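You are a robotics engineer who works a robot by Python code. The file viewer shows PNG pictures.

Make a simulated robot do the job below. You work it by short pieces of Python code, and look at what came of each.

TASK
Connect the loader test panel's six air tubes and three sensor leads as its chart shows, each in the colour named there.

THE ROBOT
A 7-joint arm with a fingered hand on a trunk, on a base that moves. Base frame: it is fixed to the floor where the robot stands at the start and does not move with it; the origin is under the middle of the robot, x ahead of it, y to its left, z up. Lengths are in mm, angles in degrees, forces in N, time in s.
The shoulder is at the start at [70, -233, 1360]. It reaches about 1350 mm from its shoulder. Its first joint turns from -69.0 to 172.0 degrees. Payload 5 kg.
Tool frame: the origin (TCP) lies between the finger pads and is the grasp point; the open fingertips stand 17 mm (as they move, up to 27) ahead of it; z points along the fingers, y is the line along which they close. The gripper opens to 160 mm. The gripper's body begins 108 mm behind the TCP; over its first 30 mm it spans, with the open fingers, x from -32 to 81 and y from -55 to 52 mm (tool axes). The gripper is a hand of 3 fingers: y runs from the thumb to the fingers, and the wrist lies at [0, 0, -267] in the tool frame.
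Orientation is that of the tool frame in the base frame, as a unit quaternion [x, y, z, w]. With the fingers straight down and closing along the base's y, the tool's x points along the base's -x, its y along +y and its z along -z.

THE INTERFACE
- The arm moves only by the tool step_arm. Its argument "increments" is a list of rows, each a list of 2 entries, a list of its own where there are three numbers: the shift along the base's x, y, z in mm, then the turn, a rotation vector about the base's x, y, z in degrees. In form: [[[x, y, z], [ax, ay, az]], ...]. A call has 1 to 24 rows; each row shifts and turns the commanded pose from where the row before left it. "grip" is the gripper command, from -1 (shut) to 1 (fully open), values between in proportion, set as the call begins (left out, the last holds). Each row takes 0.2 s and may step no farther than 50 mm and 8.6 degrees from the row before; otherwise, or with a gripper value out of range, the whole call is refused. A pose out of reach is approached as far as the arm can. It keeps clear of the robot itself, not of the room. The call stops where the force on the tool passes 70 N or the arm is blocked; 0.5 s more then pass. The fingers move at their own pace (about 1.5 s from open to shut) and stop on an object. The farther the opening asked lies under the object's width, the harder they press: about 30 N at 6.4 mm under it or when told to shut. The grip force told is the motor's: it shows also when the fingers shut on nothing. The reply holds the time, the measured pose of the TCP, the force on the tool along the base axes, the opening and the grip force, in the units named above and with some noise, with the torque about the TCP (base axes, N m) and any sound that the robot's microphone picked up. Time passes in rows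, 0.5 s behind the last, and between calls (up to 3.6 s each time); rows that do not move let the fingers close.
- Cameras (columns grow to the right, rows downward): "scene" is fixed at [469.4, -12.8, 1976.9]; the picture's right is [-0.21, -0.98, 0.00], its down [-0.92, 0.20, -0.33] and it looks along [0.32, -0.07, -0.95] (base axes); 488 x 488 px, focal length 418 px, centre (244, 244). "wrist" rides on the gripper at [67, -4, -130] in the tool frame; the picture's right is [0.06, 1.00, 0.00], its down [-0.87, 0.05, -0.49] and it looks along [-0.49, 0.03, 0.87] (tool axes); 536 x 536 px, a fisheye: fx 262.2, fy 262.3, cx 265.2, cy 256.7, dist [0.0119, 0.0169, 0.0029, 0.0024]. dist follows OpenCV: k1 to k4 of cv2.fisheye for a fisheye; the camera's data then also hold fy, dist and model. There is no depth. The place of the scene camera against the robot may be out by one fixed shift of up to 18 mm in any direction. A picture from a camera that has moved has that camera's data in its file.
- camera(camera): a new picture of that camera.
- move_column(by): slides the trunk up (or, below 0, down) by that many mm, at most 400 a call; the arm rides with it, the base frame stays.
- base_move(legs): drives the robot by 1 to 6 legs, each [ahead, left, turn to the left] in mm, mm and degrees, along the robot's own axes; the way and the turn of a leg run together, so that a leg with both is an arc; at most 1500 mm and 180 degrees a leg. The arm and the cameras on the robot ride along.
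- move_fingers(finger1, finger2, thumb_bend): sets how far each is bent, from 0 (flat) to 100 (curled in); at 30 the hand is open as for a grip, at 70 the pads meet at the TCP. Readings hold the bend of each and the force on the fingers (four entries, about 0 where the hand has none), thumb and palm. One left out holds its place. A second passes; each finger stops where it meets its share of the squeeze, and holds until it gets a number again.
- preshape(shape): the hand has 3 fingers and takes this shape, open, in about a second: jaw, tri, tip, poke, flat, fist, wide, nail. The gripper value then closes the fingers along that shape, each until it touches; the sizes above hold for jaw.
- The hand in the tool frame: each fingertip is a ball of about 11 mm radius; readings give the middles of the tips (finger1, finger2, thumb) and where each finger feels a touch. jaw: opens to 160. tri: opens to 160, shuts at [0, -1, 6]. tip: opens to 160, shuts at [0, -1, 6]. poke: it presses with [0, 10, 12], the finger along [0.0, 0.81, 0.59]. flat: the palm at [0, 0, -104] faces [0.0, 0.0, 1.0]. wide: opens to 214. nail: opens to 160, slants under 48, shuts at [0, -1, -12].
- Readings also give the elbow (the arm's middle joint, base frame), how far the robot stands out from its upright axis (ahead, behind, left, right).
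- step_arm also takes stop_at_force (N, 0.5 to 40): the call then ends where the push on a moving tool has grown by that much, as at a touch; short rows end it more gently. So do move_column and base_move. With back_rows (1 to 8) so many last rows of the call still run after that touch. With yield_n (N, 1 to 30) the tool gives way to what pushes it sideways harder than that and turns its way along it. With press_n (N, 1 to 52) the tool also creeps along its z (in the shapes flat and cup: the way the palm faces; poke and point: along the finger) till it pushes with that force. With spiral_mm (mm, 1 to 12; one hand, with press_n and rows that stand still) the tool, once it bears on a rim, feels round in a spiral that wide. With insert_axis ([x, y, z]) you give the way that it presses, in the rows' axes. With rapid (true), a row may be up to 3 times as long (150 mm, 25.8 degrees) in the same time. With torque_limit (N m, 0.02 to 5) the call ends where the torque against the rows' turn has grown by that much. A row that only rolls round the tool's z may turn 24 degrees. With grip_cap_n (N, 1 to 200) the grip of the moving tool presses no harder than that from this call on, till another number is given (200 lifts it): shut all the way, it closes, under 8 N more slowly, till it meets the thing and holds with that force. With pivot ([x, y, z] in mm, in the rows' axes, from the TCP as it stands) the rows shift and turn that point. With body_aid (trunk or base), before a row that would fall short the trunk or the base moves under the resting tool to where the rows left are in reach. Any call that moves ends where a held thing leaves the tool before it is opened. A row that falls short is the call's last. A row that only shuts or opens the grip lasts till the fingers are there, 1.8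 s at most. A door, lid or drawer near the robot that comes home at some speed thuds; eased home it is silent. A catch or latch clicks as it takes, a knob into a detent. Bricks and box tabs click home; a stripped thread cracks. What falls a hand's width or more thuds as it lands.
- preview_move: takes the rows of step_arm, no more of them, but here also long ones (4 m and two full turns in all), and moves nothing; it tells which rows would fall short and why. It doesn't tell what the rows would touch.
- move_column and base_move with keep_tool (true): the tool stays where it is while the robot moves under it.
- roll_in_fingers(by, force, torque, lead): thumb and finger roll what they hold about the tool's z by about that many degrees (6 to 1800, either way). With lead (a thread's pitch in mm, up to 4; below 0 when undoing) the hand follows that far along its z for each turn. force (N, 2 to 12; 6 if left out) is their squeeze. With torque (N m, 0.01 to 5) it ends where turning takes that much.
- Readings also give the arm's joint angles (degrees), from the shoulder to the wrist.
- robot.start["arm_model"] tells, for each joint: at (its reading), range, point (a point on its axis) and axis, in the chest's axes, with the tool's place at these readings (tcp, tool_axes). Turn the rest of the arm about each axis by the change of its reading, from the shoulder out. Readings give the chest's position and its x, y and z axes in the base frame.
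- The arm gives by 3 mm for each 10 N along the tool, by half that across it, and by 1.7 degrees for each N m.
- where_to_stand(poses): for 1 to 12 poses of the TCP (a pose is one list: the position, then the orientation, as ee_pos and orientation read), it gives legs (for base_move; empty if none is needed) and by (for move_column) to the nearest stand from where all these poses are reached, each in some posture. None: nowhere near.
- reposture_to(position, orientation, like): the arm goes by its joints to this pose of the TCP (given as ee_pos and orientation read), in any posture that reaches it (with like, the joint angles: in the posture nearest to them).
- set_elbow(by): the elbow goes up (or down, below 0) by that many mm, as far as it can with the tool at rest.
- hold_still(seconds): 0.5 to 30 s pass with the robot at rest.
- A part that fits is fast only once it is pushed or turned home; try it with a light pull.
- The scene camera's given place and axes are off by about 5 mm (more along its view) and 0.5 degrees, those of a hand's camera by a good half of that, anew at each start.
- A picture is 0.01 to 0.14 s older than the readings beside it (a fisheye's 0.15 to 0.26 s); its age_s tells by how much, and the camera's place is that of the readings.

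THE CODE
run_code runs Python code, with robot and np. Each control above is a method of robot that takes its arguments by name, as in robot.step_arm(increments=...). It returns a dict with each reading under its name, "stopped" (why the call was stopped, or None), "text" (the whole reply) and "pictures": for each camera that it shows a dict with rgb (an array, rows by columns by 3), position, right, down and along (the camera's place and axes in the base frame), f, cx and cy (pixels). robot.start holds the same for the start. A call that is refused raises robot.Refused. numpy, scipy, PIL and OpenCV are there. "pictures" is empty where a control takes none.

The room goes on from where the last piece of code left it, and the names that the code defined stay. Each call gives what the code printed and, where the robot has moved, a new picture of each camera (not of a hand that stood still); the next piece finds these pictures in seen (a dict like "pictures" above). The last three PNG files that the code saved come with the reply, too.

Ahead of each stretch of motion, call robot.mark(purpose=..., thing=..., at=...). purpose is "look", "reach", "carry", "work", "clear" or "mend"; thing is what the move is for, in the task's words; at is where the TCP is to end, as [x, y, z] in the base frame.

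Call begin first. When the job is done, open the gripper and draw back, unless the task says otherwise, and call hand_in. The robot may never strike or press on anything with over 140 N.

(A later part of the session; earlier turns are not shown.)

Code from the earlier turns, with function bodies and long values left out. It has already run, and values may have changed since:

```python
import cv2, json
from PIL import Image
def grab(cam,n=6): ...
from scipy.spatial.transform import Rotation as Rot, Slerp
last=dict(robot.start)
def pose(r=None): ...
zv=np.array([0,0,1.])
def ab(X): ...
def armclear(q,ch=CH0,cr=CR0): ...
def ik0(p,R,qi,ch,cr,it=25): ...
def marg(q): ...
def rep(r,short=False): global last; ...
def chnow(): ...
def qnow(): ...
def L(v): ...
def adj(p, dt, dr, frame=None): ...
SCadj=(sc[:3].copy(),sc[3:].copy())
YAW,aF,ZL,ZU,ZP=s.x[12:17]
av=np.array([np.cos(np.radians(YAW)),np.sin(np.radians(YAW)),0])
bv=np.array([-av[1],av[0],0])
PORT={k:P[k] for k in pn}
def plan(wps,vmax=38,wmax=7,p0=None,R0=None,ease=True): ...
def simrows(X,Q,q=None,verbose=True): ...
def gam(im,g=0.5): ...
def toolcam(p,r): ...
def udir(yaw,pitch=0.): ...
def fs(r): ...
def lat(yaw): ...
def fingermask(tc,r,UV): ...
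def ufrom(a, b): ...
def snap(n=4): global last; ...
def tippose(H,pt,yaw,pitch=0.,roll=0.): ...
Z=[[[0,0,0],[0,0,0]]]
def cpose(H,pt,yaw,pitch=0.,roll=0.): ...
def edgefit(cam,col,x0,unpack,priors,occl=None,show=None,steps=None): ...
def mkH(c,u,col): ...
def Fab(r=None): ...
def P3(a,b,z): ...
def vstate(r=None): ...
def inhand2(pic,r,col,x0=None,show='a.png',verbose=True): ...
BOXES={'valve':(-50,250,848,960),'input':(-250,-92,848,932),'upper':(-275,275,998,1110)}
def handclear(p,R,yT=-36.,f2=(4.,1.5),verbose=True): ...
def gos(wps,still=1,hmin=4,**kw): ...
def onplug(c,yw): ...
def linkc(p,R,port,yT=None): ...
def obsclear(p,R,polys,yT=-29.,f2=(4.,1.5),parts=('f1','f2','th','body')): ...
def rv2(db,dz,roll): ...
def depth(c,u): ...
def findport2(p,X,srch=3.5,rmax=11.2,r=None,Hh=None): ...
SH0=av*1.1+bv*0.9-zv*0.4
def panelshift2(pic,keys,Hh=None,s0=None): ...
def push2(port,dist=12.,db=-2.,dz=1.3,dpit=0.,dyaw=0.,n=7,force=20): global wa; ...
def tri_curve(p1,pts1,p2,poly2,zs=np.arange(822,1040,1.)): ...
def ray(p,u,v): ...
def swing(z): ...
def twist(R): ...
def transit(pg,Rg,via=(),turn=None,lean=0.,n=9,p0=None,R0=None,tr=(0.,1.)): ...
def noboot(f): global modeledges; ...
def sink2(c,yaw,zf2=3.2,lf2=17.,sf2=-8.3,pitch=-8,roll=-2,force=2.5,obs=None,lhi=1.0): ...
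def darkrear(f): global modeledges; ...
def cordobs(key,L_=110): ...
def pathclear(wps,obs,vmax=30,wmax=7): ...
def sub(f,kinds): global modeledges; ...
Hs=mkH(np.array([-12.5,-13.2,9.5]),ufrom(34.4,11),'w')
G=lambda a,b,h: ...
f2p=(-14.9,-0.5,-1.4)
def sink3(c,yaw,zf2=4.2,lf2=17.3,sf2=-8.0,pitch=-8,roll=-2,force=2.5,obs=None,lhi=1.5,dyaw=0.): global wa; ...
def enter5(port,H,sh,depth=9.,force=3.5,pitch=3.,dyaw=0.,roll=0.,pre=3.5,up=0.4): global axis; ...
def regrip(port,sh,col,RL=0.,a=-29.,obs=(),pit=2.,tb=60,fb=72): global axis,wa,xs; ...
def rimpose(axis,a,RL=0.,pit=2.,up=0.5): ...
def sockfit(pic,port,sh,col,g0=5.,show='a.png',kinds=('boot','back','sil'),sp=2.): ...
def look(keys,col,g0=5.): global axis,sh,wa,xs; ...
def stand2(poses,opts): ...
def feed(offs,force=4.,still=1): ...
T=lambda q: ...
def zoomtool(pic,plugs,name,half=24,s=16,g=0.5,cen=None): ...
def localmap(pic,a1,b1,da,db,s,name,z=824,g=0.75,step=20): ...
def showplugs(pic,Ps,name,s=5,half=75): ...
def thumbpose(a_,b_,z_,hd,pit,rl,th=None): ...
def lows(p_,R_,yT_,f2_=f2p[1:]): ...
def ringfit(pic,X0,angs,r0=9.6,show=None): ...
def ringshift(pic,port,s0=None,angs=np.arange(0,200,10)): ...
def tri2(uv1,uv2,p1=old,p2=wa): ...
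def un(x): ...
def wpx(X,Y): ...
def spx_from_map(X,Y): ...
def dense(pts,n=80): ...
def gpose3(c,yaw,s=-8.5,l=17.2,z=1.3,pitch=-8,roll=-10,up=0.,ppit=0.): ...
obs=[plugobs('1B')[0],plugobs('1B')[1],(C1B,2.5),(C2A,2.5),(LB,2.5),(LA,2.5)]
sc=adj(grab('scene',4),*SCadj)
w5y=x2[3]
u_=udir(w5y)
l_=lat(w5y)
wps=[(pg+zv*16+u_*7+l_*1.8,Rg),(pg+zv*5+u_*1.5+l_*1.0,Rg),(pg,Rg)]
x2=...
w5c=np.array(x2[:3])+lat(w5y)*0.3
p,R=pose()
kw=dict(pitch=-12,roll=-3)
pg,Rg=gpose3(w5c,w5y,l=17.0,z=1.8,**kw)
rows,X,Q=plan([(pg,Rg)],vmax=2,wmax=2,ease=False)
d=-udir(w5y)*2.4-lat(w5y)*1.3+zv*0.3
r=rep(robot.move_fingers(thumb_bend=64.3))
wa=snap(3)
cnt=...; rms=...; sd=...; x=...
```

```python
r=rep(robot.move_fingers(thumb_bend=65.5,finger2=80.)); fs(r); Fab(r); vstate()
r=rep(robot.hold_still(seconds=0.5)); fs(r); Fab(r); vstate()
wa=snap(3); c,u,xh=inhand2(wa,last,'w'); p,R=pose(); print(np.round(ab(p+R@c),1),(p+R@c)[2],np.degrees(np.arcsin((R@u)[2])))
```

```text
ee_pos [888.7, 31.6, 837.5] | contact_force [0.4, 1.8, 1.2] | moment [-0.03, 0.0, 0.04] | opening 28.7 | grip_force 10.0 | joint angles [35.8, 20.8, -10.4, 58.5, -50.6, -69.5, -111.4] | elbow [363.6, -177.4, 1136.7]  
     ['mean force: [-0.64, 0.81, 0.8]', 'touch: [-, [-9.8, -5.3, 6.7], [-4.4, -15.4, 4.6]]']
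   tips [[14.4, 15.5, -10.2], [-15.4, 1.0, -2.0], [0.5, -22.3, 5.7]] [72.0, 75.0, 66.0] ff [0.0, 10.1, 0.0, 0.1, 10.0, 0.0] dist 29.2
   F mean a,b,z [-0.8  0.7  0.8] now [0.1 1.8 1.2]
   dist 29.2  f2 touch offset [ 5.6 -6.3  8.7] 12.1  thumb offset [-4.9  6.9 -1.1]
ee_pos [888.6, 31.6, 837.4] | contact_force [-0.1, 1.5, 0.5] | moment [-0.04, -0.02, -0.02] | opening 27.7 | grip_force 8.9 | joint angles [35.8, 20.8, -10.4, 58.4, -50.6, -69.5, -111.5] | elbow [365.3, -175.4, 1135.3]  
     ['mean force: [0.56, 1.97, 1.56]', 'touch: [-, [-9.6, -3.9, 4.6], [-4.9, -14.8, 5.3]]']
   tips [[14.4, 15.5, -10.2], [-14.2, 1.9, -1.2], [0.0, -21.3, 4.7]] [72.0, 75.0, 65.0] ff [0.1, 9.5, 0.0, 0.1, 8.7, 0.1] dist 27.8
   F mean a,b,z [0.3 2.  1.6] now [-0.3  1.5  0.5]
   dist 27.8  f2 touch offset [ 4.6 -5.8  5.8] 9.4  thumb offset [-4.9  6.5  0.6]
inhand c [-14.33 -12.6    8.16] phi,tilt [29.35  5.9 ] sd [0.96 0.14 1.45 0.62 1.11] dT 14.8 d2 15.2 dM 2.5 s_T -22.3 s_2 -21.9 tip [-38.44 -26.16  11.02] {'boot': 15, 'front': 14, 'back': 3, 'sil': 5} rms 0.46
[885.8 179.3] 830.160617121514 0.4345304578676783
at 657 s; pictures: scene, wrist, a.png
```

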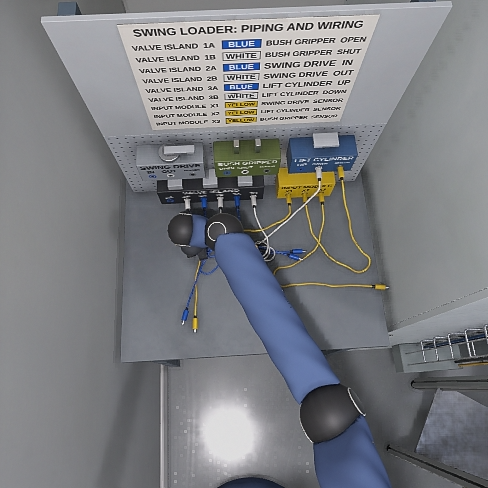

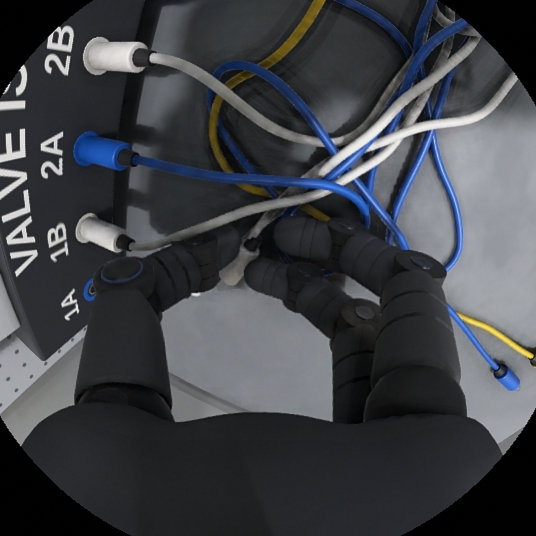

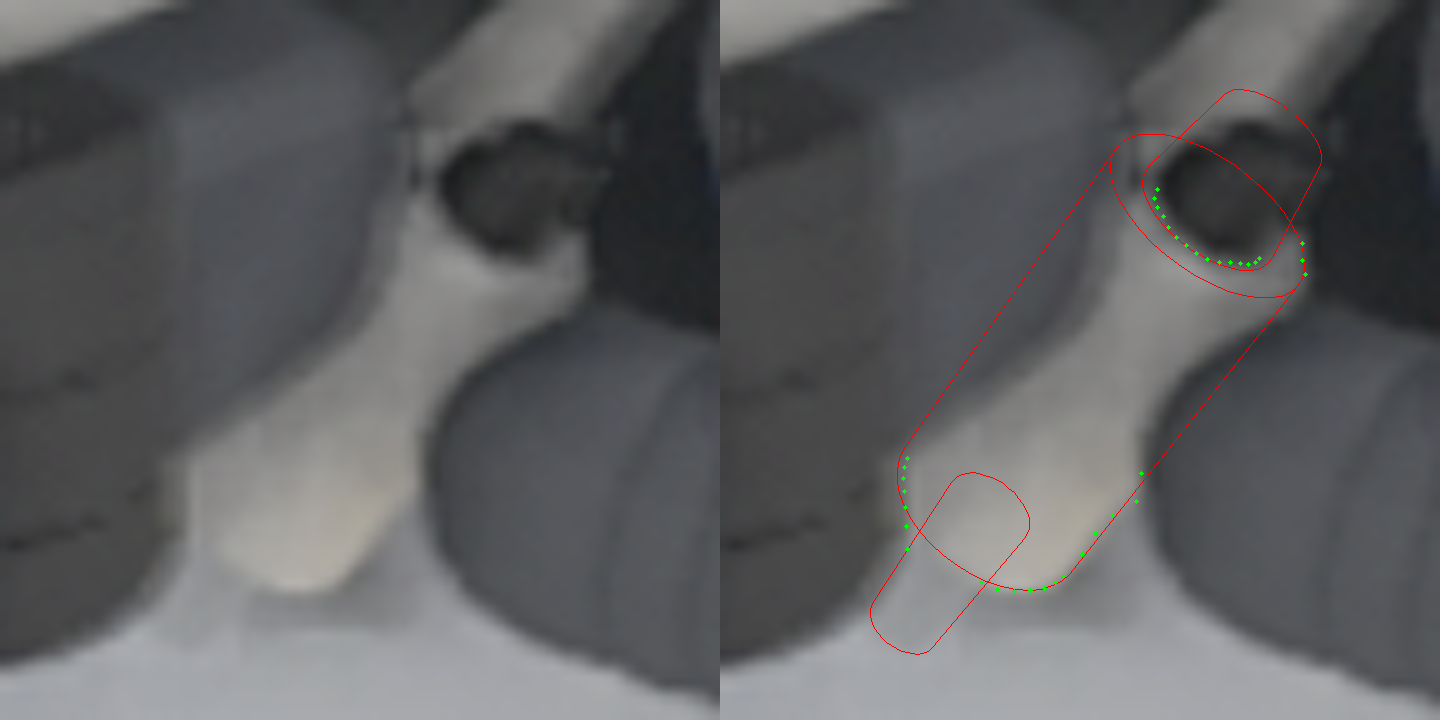

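```python
key='Gshut'; port=PORT[key]; col='w'; H=mkH(c,u,'w'); Hs['w5']=H if isinstance(Hs,dict) else None
robot.mark(purpose='carry',thing='white tube from 1B to BUSH GRIPPER SHUT',at=L(tippose(H,port+av*9,YAW,0,0)[0]))
p,R=pose(); u_=udir(w5y)
w1=(p+u_*12+zv*22-av*5,R)
w2=cpose(H,P3(880,205,900),YAW+62,12,0)
print('roll now',Rot.from_matrix(R@H['F']).as_euler('ZYX',degrees=True))
wps=[w1,w2]
rows,X,Q=plan(wps,16,5); print([obsclear(x_,q.as_matrix(),obs[:3],-22,(1.9,-1.2)) for x_,q in zip(X,Q)])
r=gos(wps,still=2,vmax=16,wmax=5); fs(r); Fab(r); vstate()
wa=snap(3); c,u,xh=inhand2(wa,last,'w',x0=xh)
Image.fromarray(gam(wa['rgb'])).resize((1072,1072),Image.LANCZOS).save('b.png')
```

```text
roll now [64.09 -0.43 -3.14]
[[16.5, 9.6, -7.4], [19.5, 13.2, -4.1], [26.5, 20.2, 2.9], [33.5, 26.7, 8.6], [39.3, 32.0, 14.9], [43.6, 36.0, 22.4], [47.8, 40.7, 29.7], [50.2, 43.4, 33.4]]
sim end q [  33.   17.    2.   67.  -54.  -72. -102.] min margin 30 min clear 110 rows 7
   hand clear start 41 min 41 end 51
ee_pos [884.3, 57.7, 902.6] | contact_force [0.0, -0.6, -0.3] | moment [0.04, -0.02, -0.02] | opening 29.1 | grip_force 9.6 | joint angles [32.5, 16.0, 3.1, 68.5, -55.7, -73.2, -102.1] | elbow [338.2, -150.3, 1108.1]  
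     ['mean force: [0.12, -0.85, -0.88]', 'touch: [-, [-9.9, -4.8, 3.3], [-4.4, -15.5, 4.0]]', "joints allow a turn about the tool's z of: [360.0, -160.0]"]
   tips [[14.4, 15.5, -10.2], [-14.9, 0.1, -1.7], [-0.8, -22.8, 4.3]] [72.0, 75.0, 64.0] ff [0.1, 10.1, 0.0, 0.0, 9.3, 0.0] dist 27.6
   F mean a,b,z [ 0.2 -0.8 -0.9] now [ 0.1 -0.6 -0.3]
   dist 27.6  f2 touch offset [ 5.  -4.9  5. ] 8.6  thumb offset [-3.6  7.3 -0.3]
inhand c [-14.   -14.02   5.47] phi,tilt [29.53  0.25] sd [0.97 0.19 1.41 0.58 1.92] dT 14.2 d2 14.6 dM 1.8 s_T -21.0 s_2 -20.0 tip [-38.19 -27.72   5.6 ] {'boot': 17, 'front': 6, 'back': 0, 'sil': 3} rms 0.50
at 660 s; pictures: scene, wrist, a.png, b.png
```

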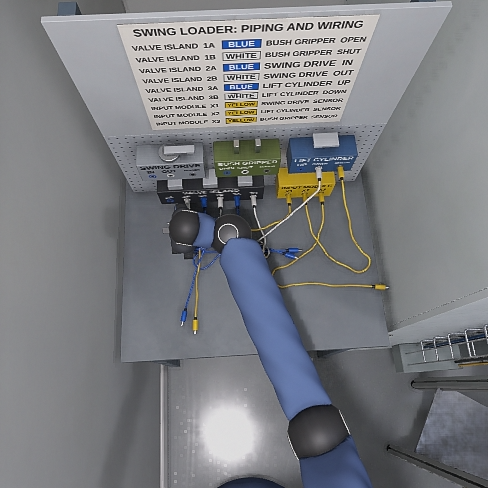

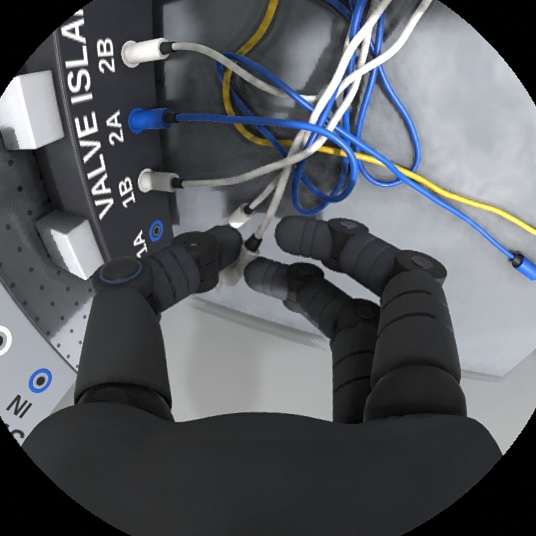

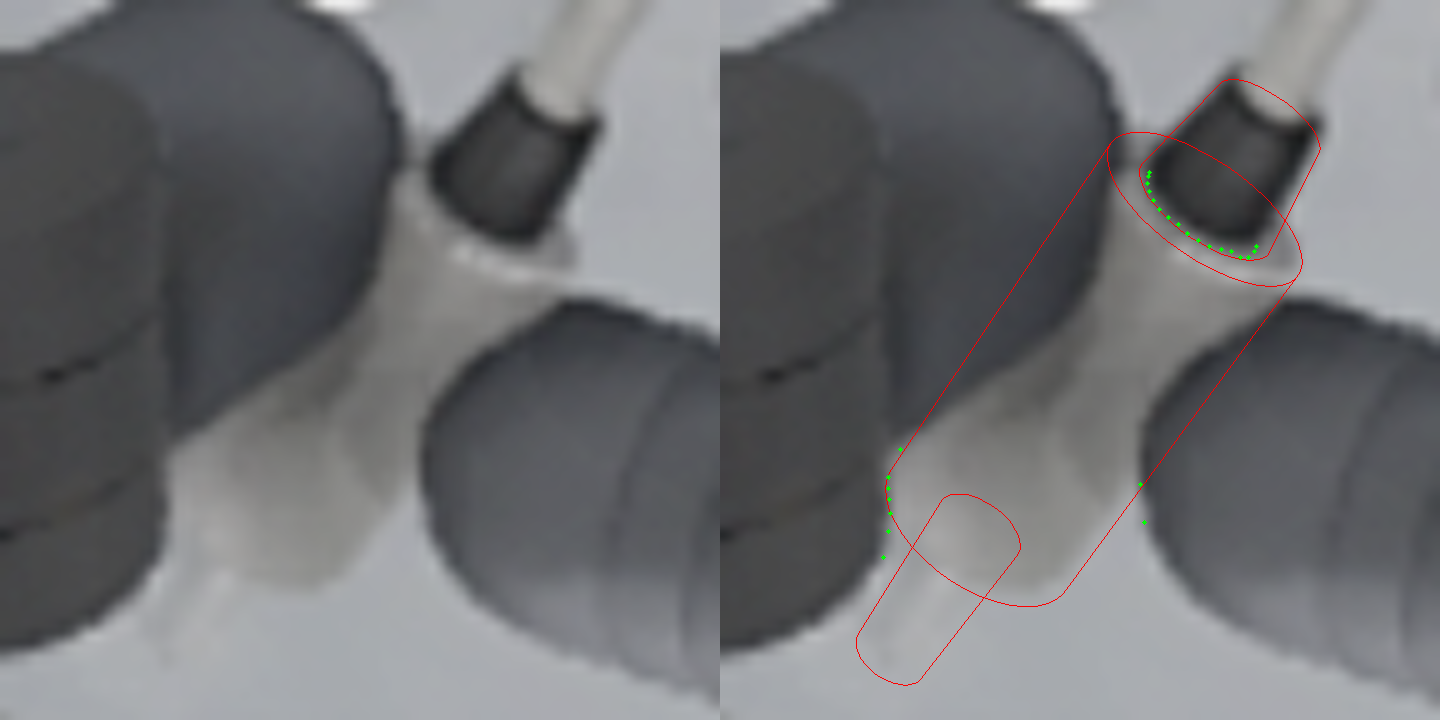

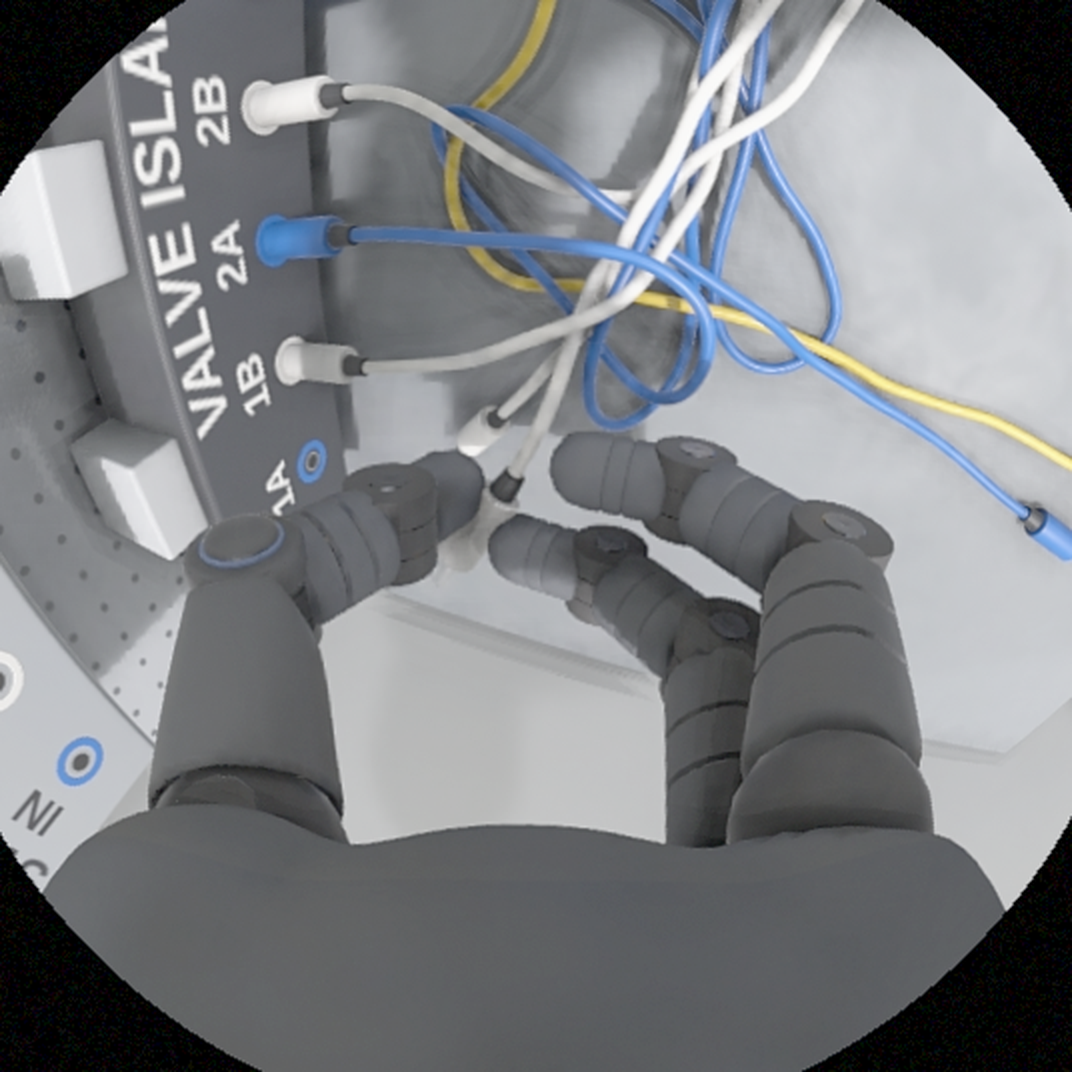

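```python
sc0=sc; sc=adj(grab('scene',8),*SCadj)
f=lambda s_:cv2.resize(gam(s_['rgb'],0.8)[195:295,190:310],None,fx=7,fy=7,interpolation=cv2.INTER_CUBIC)
Image.fromarray(np.hstack([f(sc0),f(sc)])).save('a.png')
Image.fromarray(cv2.resize(gam(wa['rgb'],1.0)[0:260,220:450],None,fx=4.5,fy=4.5,interpolation=cv2.INTER_CUBIC)).save('b.png')
```

```text
at 660 s; pictures: a.png, b.png
```

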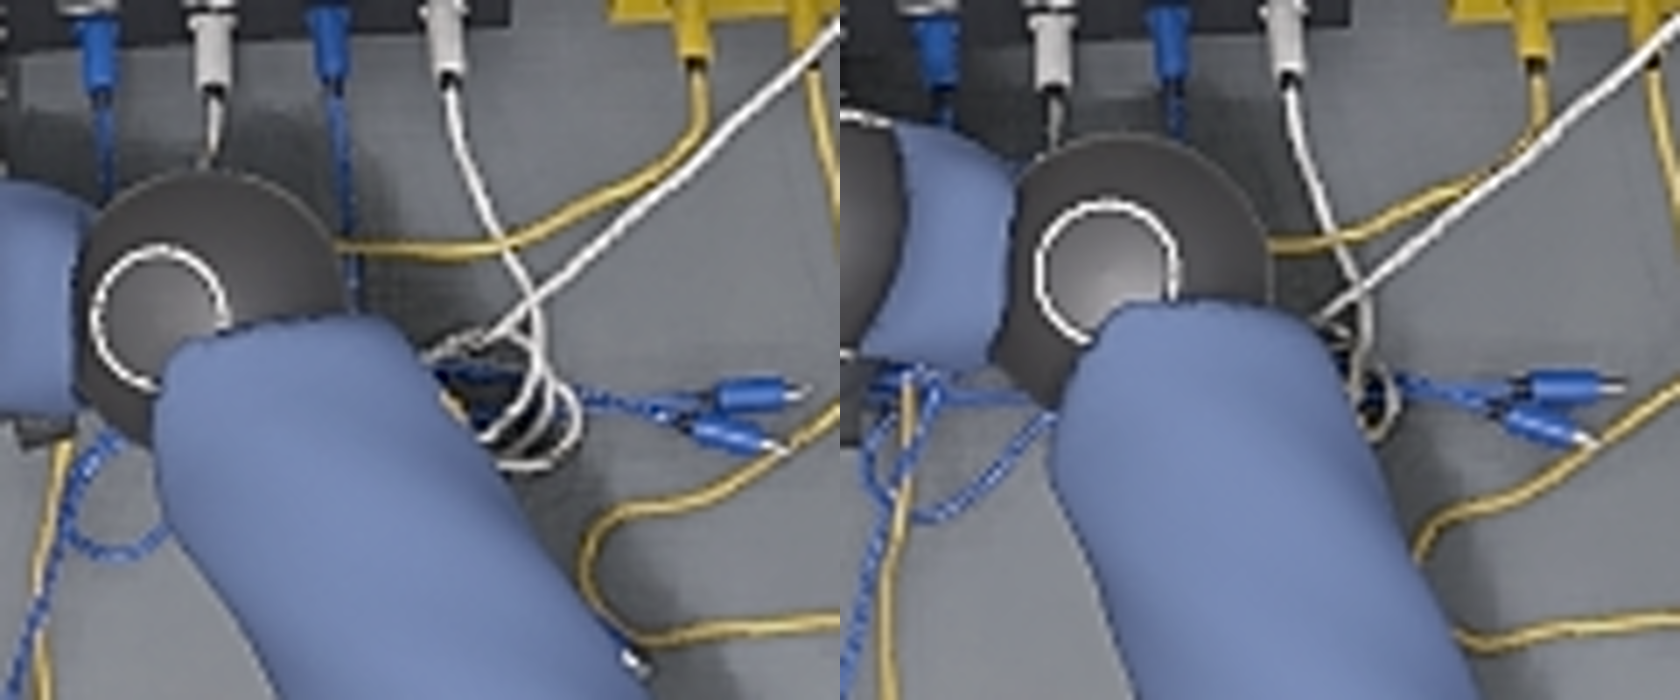

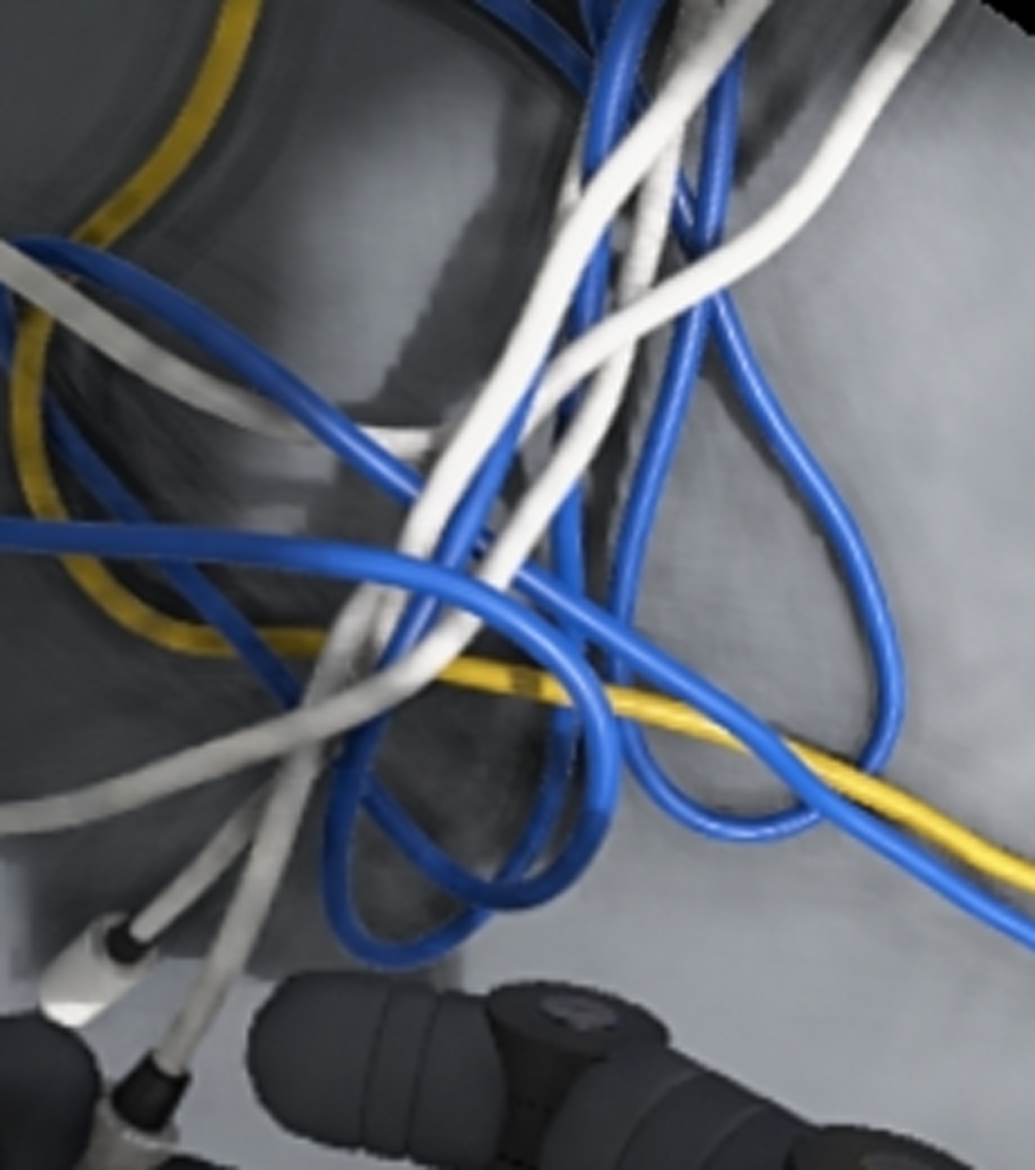

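```python
H=mkH(c,u,'w'); Hn=mkH(c,ufrom(29.5,18),'w')
wps=[cpose(Hn,P3(845,250,908),YAW+92,26,0),cpose(Hn,P3(770,308,945),YAW+115,30,0)]
rows,X,Q=plan(wps,14,5); q,mm,mc=simrows(X,Q); print([round(handclear(x_,q_.as_matrix(),-22,(0,-1.7),False)) for x_,q_ in zip(X,Q)],lows(*wps[0],-22))
print(robot.preview_move(increments=rows)['text'][:200])
```

```text
sim end q [  40.   18.    7.   48.  -87.  -31. -132.] min margin -3 min clear 85 rows 18
[51, 52, 53, 55, 57, 60, 64, 67, 71, 75, 79, 84, 91, 85, 76, 67, 58, 51, 48] {'f1': 50.5, 'f2': 76.5, 'th': 74.2}
every row is in reach
fingertips at the last pose, as now bent (base frame): [[806.0, 153.0, 923.0], [797.0, 180.0, 943.0], [824.0, 189.0, 942.0]]
at 660 s; pictures: scene, wrist
```

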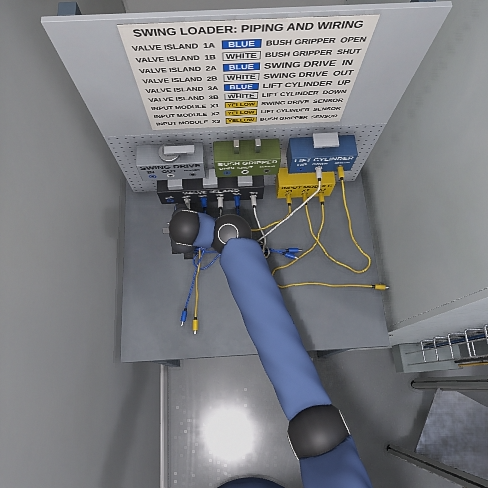

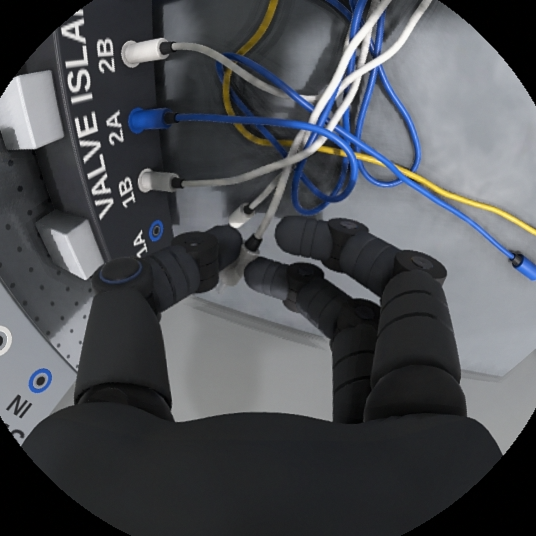

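```python
wps=[cpose(Hn,P3(862,228,902),YAW+80,22,0),cpose(Hn,P3(822,272,914),YAW+100,27,0)]
r=gos(wps,still=2,vmax=10,wmax=5,stop_at_force=4); fs(r); Fab(r); vstate()
wa=snap(3); c,u,xh=inhand2(wa,last,'w',x0=xh)
Image.fromarray(gam(wa['rgb'])).resize((1072,1072),Image.LANCZOS).save('b.png')
```

```text
sim end q [  34.   20.    7.   55.  -75.  -33. -128.] min margin 9 min clear 113 rows 14
   hand clear start 51 min 52 end 88
ee_pos [848.2, 131.6, 903.5] | contact_force [0.0, -0.6, -1.2] | moment [0.01, 0.05, 0.0] | opening 28.8 | grip_force 10.1 | joint angles [33.8, 19.6, 6.6, 56.4, -74.4, -32.7, -126.5] | elbow [352.0, -180.2, 1126.3]  
     ['mean force: [0.2, -0.64, -0.42]', 'touch: [-, [-9.7, -4.7, 3.7], [-4.6, -15.4, 3.9]]', "joints allow a turn about the tool's z of: [360.0, -130.0]"]
   tips [[14.4, 15.5, -10.2], [-15.3, 1.4, -1.6], [-0.8, -22.8, 4.3]] [72.0, 75.0, 64.0] ff [0.0, 10.7, 0.0, 0.1, 9.3, 0.1] dist 28.8
   F mean a,b,z [ 0.3 -0.6 -0.4] now [ 0.1 -0.6 -1.2]
   dist 28.8  f2 touch offset [ 5.6 -6.1  5.3] 9.8  thumb offset [-3.8  7.4 -0.4]
inhand c [-14.54 -14.34   6.61] phi,tilt [28.93 10.47] sd [1.08 0.19 1.6  0.63 1.07] dT 14.1 d2 15.7 dM 1.2 s_T -22.0 s_2 -22.1 tip [-38.46 -27.56  11.66] {'boot': 10, 'front': 15, 'back': 0, 'sil': 7} rms 0.41
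at 665 s; pictures: scene, wrist, a.png, b.png
```

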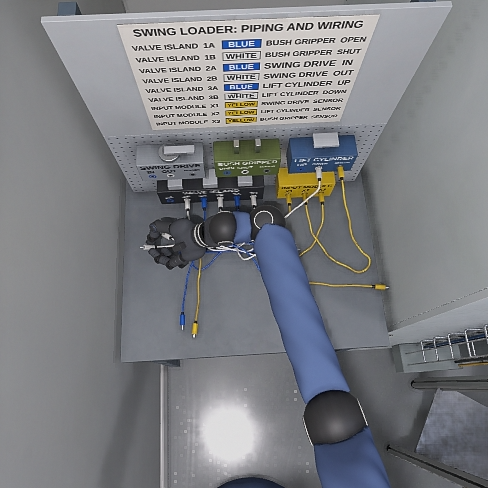

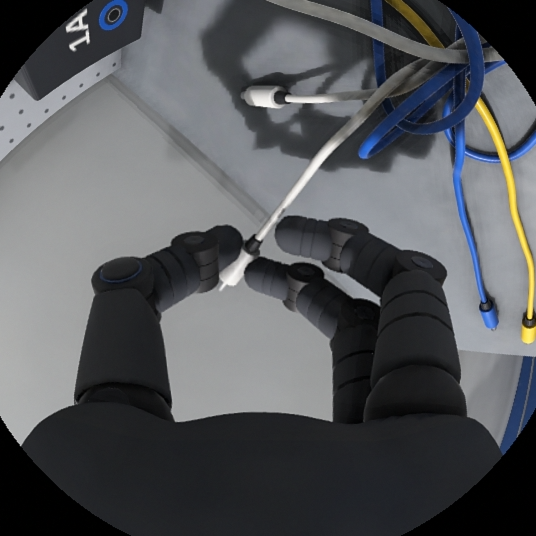

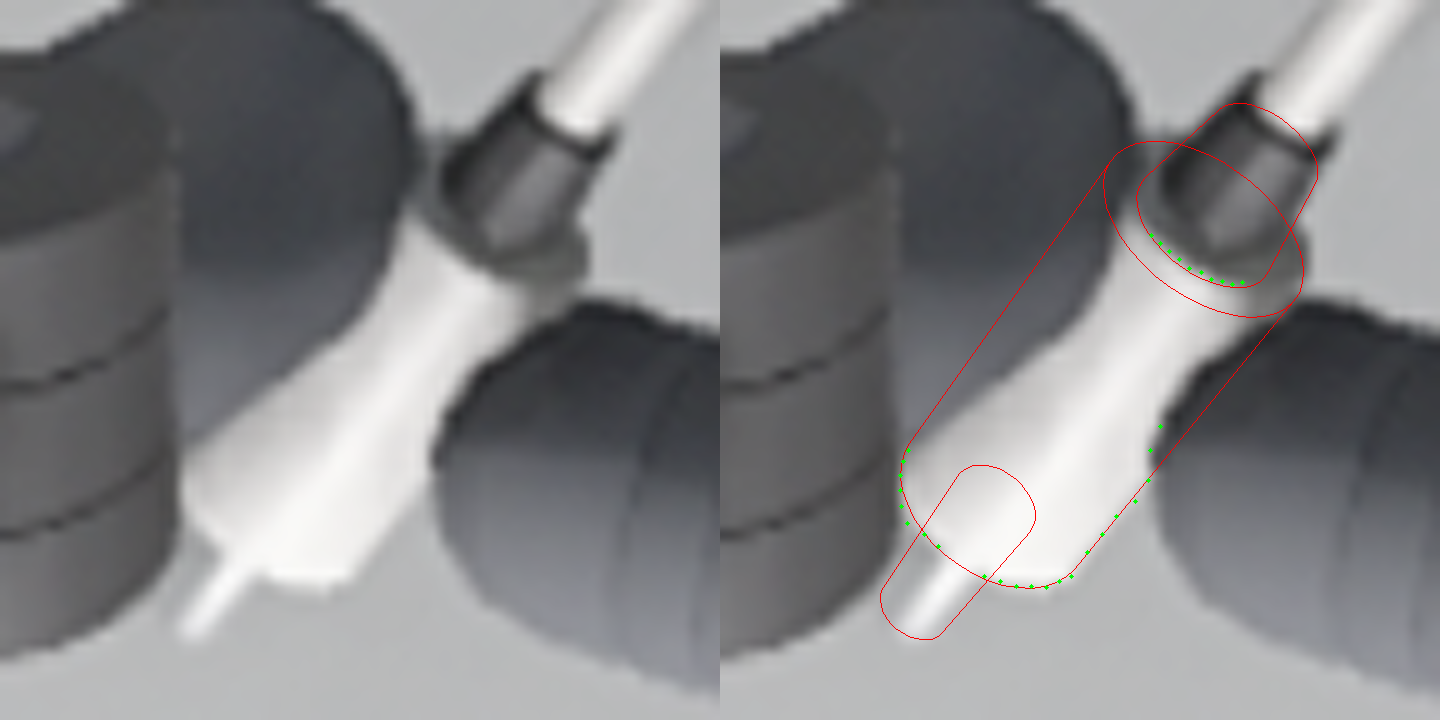

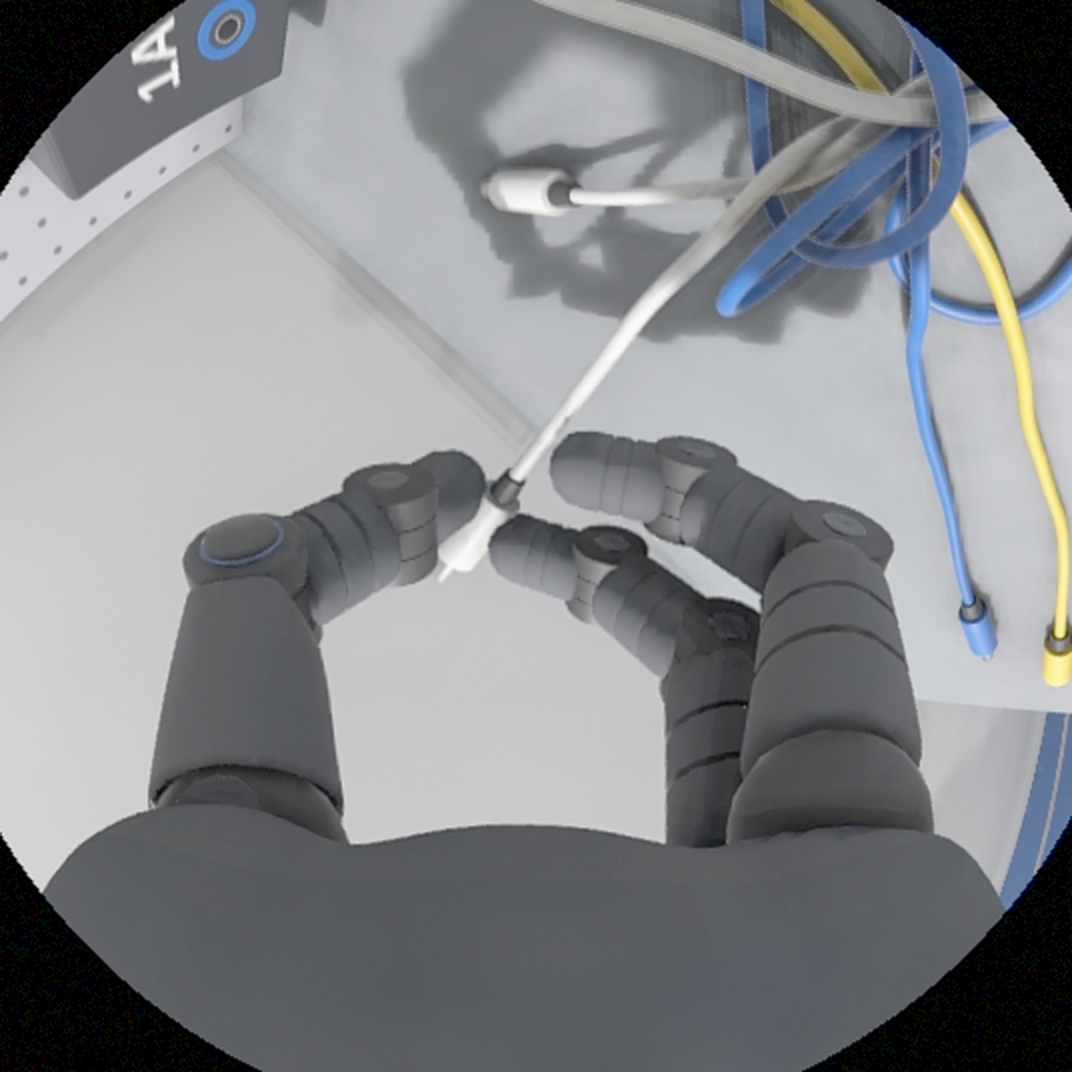

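```python
H=mkH(np.array([-14.3,-13.6,6.8]),ufrom(29.3,5),'w')
wps=[cpose(Hn,P3(808,298,955),YAW+103,29,0),cpose(Hn,P3(800,310,1000),YAW+100,30,0)]
r=gos(wps,still=0,vmax=10,wmax=5,stop_at_force=3.5); fs(r); Fab(r); vstate()
wa=snap(2); sc=adj(grab('scene',6),*SCadj); Image.fromarray(f(sc)).save('b.png')
c,u,xh=darkrear(inhand2)(wa,last,'w',x0=xh)
```

```text
sim end q [  35.   18.    8.   65.  -81.  -34. -116.] min margin 3 min clear 106 rows 12
   hand clear start 87 min 49 end 49
ee_pos [832.0, 172.2, 988.0] | contact_force [0.7, -1.2, 0.0] | moment [0.01, -0.01, -0.02] | opening 28.7 | grip_force 10.4 | joint angles [34.8, 26.4, -7.9, 67.8, -73.1, -20.6, -108.9] | elbow [365.3, -228.6, 1146.4]  
     ['touch: [-, [-10.2, -5.0, 3.4], [-3.7, -16.0, 3.9]]', "joints allow a turn about the tool's z of: [290.0, -130.0]"]
   tips [[14.4, 15.5, -10.2], [-15.3, 1.4, -1.6], [-0.8, -22.8, 4.3]] [72.0, 75.0, 64.0] ff [0.1, 10.6, 0.1, 0.1, 9.4, 0.1] dist 28.8
   F mean a,b,z [ 0.9 -1.1  0. ] now [ 0.9 -1.1  0. ]
   dist 28.8  f2 touch offset [ 5.1 -6.4  5. ] 9.6  thumb offset [-2.9  6.8 -0.4]
inhand c [-13.01 -13.88   5.08] phi,tilt [29.69  7.33] sd [0.96 0.17 1.38 0.77 0.94] dT 13.8 d2 15.6 dM 0.5 s_T -20.0 s_2 -20.2 tip [-36.96 -27.53   8.63] {'boot': 8, 'front': 16, 'back': 0, 'sil': 7} rms 0.35
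at 669 s; pictures: scene, wrist, b.png, a.png
```

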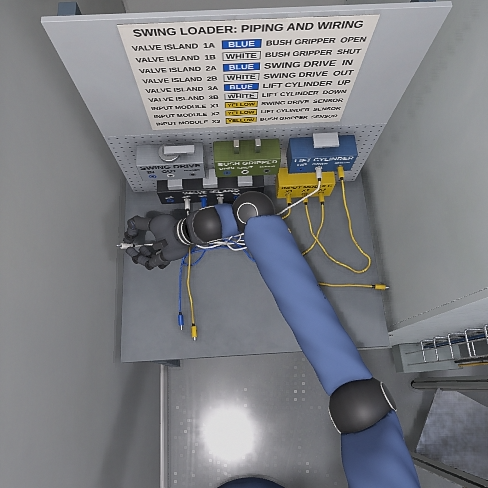

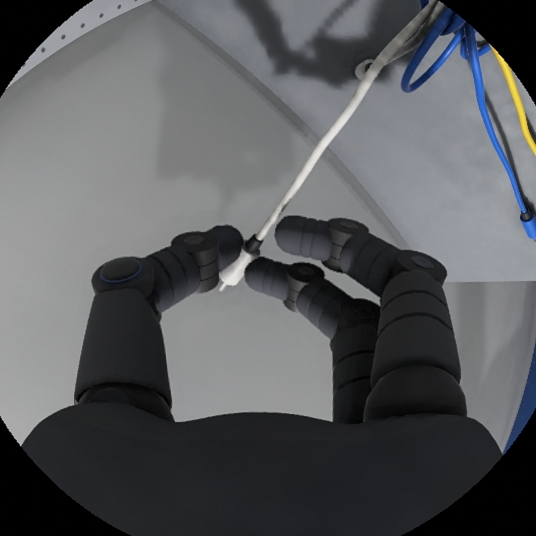

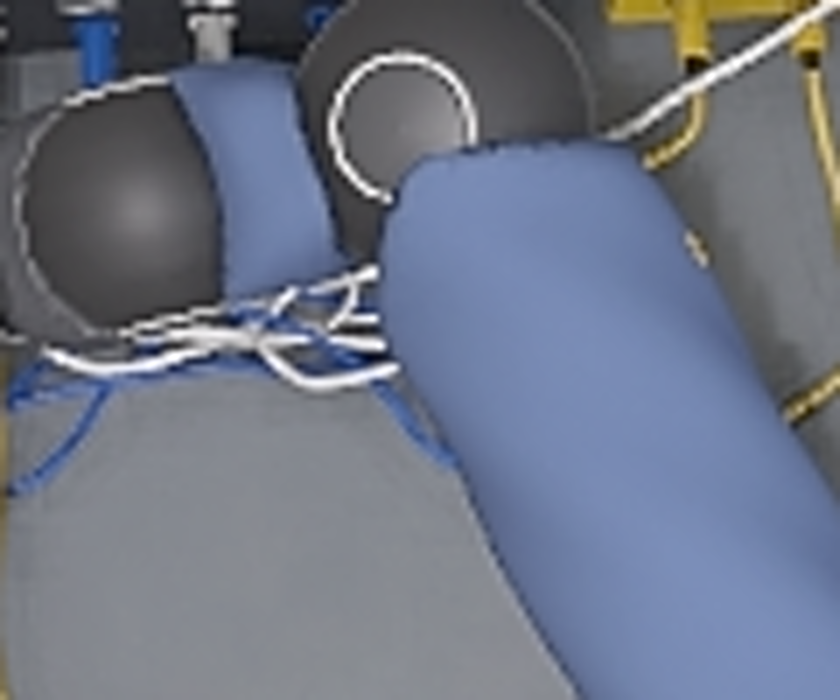

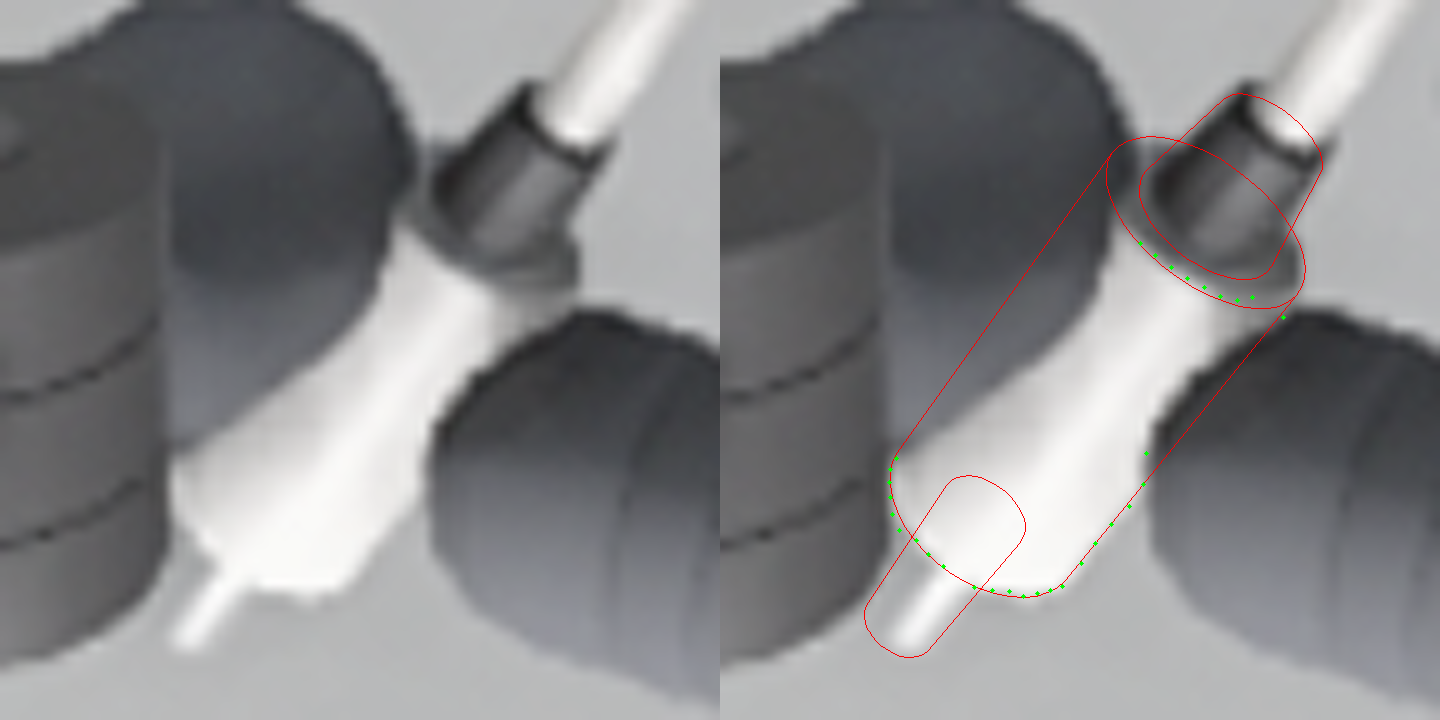

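```python
H=mkH(np.array([-13.6,-13.8,5.9]),ufrom(29.5,6.5),'w')
print(BOXES)
for d_ in (-14,9):
    w=tippose(H,port+SH0+av*d_,YAW,0,0); handclear(*w,-22.8,(1.4,-1.6)); print(linkc(*w,port))
wps=[cpose(Hn,P3(825,235,1003),YAW+72,16,0),cpose(Hn,P3(868,110,1015),YAW+28,0,0),tippose(H,port+SH0-av*45+bv*14,YAW+4,2,0),tippose(H,port+SH0-av*16,YAW,0,0)]
r=gos(wps,still=2,vmax=26,wmax=6.5); fs(r); Fab(r); vstate()
wa=snap(4); c,u,xh=inhand2(wa,last,'w',x0=xh)
Image.fromarray(gam(wa['rgb'])).resize((1072,1072),Image.LANCZOS).save('b.png')
```

```text
{'valve': (-50, 250, 848, 960), 'input': (-250, -92, 848, 932), 'upper': (-275, 275, 998, 1110)}
   hand clear {'f1': 71.6, 'f2': 37.8, 'th': 19.9, 'body': 43.5}
28.467027532234447
   hand clear {'f1': 48.6, 'f2': 14.8, 'th': -3.1, 'body': 29.3}
5.4670275322343835
sim end q [  59.   29.  -18.   39. -104.  -73.    1.] min margin -28 min clear -15 rows 20
   hand clear start 48 min 22 end 22
Traceback (most recent call last):
  File "code431", line 6, in <module>
    r=gos(wps,still=2,vmax=26,wmax=6.5); fs(r); Fab(r); vstate()
  File "code148", line 18, in gos
    if mc<15 or min(hc[1:])<min(hmin,hc[0]-0.5): raise RuntimeError('clearance')
                                                 ^^^^^^^^^^^^^^^^^^^^^^^^^^^^^^^
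RuntimeError: clearance
at 669 s; pictures: none, as the robot has not moved
```

```python
pg,Rg=tippose(H,port+SH0-av*16,YAW,0,0)
for name,wps in [('A',[cpose(Hn,P3(815,260,995),YAW+92,4,0),cpose(Hn,P3(850,160,1008),YAW+55,-10,0),tippose(H,port+SH0-av*50+bv*25,YAW+10,0,0),(pg,Rg)]),
   ('B',transit(pg,Rg,via=[cpose(Hn,P3(835,205,1003),YAW+70,0,0)[0],pg-av*36+bv*20],n=8,tr=(0,0.92))),
   ('C',transit(pg,Rg,via=[cpose(Hn,P3(835,205,1003),YAW+70,0,0)[0],pg-av*36+bv*20],n=8,tr=(0,0.92),lean=8))]:
    rows,X,Q=plan(wps,26,6.5); print(name); q,mm,mc=simrows(X,Q)
    ch,cr=chnow(); q=qnow(); out=[]
    for x_,r_ in zip(X,Q):
        q,e,_=ik0(x_,r_.as_matrix(),q,ch,cr); out.append(q.round(0))
    print(np.array(out)[::3]); print(robot.preview_move(increments=rows[:24])['text'][:150])
```

```text
A
sim end q [  61.   32.  -30.   42. -100.  -62.    2.] min margin -23 min clear -11 rows 22
[[  35.   26.   -8.   67.  -73.  -20. -110.]
 [  38.   28.  -13.   71.  -76.  -33. -100.]
 [  41.   29.  -19.   72.  -83.  -46.  -85.]
 [  44.   30.  -20.   72.  -91.  -55.  -63.]
 [  49.   30.  -24.   67. -100.  -60.  -40.]
 [  51.   31.  -26.   63. -104.  -60.  -20.]
 [  54.   33.  -28.   57. -107.  -60.   -4.]
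 [  59.   32.  -30.   44. -102.  -62.    2.]]
every row is in reach
fingertips at the last pose, as now bent (base frame): [[884.0, -112.0, 1033.0], [917.0, -116.0, 1028.0], [913.0, -145.0, 1028.0
B
sim end q [  61.   32.  -31.   42. -100.  -61.    2.] min margin -22 min clear -10 rows 21
[[  35.   26.   -8.   67.  -73.  -20. -110.]
 [  37.   28.   -9.   67.  -78.  -28.  -93.]
 [  41.   29.  -11.   66.  -85.  -36.  -73.]
 [  44.   30.  -14.   65.  -92.  -43.  -53.]
 [  48.   32.  -17.   62.  -98.  -48.  -33.]
 [  52.   33.  -22.   58. -103.  -53.  -14.]
 [  56.   33.  -28.   52. -106.  -57.    4.]
 [  61.   32.  -31.   42. -100.  -61.    2.]]
every row is in reach
fingertips at the last pose, as now bent (base frame): [[884.0, -112.0, 1033.0], [918.0, -116.0, 1029.0], [913.0, -145.0, 1029.0
C
sim end q [  60.   31.  -27.   41. -101.  -64.    1.] min margin -23 min clear -12 rows 20
[[  35.   26.   -8.   67.  -73.  -20. -110.]
 [  35.   28.   -8.   71.  -76.  -30.  -93.]
 [  36.   30.   -9.   74.  -80.  -40.  -73.]
 [  39.   31.  -10.   73.  -87.  -49.  -51.]
 [  43.   32.  -13.   70.  -96.  -55.  -29.]
 [  49.   33.  -19.   62. -104.  -58.   -8.]
 [  57.   32.  -26.   49. -106.  -62.    6.]]
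every row is in reach
fingertips at the last pose, as now bent (base frame): [[884.0, -112.0, 1033.0], [918.0, -116.0, 1029.0], [913.0, -145.0, 1029.0
at 669 s; pictures: scene, wrist
```

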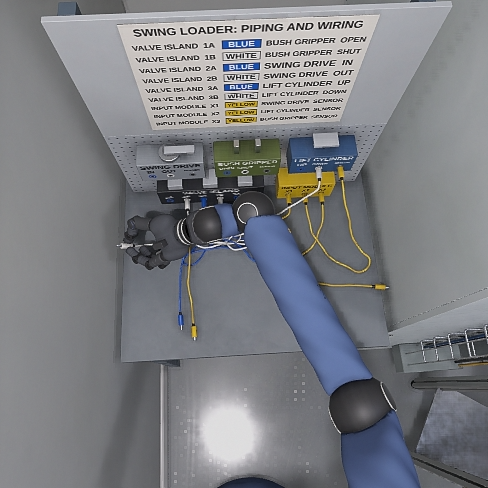

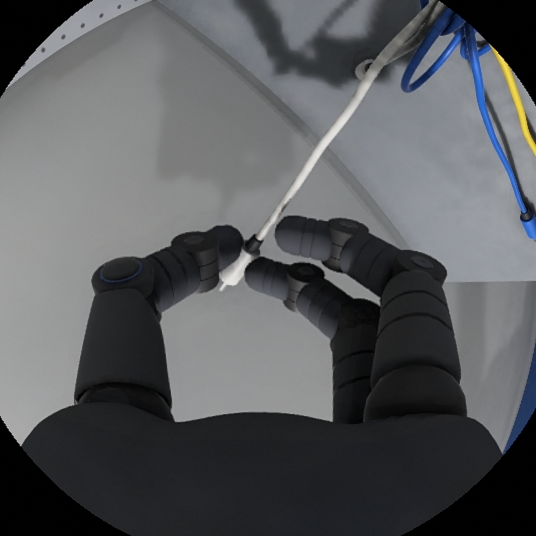

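```python
wpsA=[cpose(Hn,P3(815,260,995),YAW+92,4,0),cpose(Hn,P3(850,160,1008),YAW+55,-10,0),tippose(H,port+SH0-av*50+bv*25,YAW+10,0,0),(pg,Rg)]
rows,X,Q=plan(wpsA,26,6.5); r_=robot.preview_move(increments=rows[:24]); print(r_['text']); print(r_.keys())
print(robot.start['arm_model'])
ch,cr=chnow(); 
for q0 in ([42,16,-16,50,-14,-80,-75],[35,20,0,55,-30,-80,-60],[45,30,-25,50,-30,-70,-50]):
    q,e,_=ik0(pg,Rg,q0,ch,cr); print(q.round(0),e,marg(q),armclear(q,ch,cr))
print(last['text'])
```

```text
every row is in reach
fingertips at the last pose, as now bent (base frame): [[884.0, -112.0, 1033.0], [917.0, -116.0, 1028.0], [913.0, -145.0, 1028.0]]
dict_keys(['stopped', 'text', 'every row is in reach', 'fingertips at the last pose, as now bent (base frame)', 'pictures'])
{'at': [-20.1, 131.96, 25.75, 142.01, -57.57, 22.29, 75.63], 'range': [[-66.0, 170.0], [-23.0, 147.0], [-147.0, 147.0], [2.0, 144.0], [-84.0, 84.0], [-115.0, 115.0], [-172.0, 172.0]], 'point': [[66.5, -138.9, 1.4], [66.5, -226.9, 1.8], [104.9, -351.6, 108.2], [230.6, -631.9, 356.5], [437.9, -317.0, 158.4], [472.9, -326.6, 71.5], [473.1, -327.1, 16.5]], 'axis': [[0.0, -1.0, 0.0047], [-0.94, 0.0016, 0.3412], [0.2281, -0.7407, 0.632], [-0.1798, 0.6059, 0.775], [0.8946, -0.227, 0.385], [0.2489, 0.9685, -0.0073], [0.0041, -0.0086, -1.0]], 'slides': [False, False, False, False, False, False, False], 'tcp': [474.0, -328.9, -195.3], 'tool_axes': [[-1.0, 0.0006, -0.0041], [0.0006, 1.0, -0.0086], [0.0041, -0.0086, -1.0]]}
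[ -15.   36.  -17.  -29.   -5.  -78. -111.] 0.002123649915722331 -31.47288145566614 32.07680166175942
[-22.  40.  -1. -24. -21. -78. -96.] 0.002123649915924213 -26.47288145566617 32.07680166175953
[-12.  50. -26. -29. -21. -68. -86.] 0.0021236499155869886 -31.472881455666197 32.07680166175919
clock: 669.0
ee_pos: [832.0, 172.2, 988.0]
orientation: [0.786, -0.454, -0.122, -0.402]
contact_force: [0.7, -1.2, 0.0]
moment: [0.01, -0.01, -0.02]
opening: 28.7
grip_force: 10.4
shape: fingers
bend: [72.0, 75.0, 64.0]
finger forces: [0.1, 10.6, 0.1, 0.1, 9.4, 0.1]
fingertips: [[14.4, 15.5, -10.2], [-15.3, 1.4, -1.6], [-0.8, -22.8, 4.3]]
touch: [-, [-10.2, -5.0, 3.4], [-3.7, -16.0, 3.9]]
joint angles: [34.8, 26.4, -7.9, 67.8, -73.1, -20.6, -108.9]
elbow: [365.3, -228.6, 1146.4]
joints allow a turn about the tool's z of: [290.0, -130.0]
trunk travel left (down, up): [-933.0, 7.0]
robot x, y, heading: [-174.9, 66.7, 22.3]
stands out: [1023.0, 280.0, 280.0, 599.0]
chest position: [-164.8, 61.8, 1543.6]
chest axes: [[0.926, 0.3774, -0.0045], [-0.3774, 0.926, 0.0046], [0.0059, -0.0025, 1.0]]
at 669 s; pictures: scene, wrist
```

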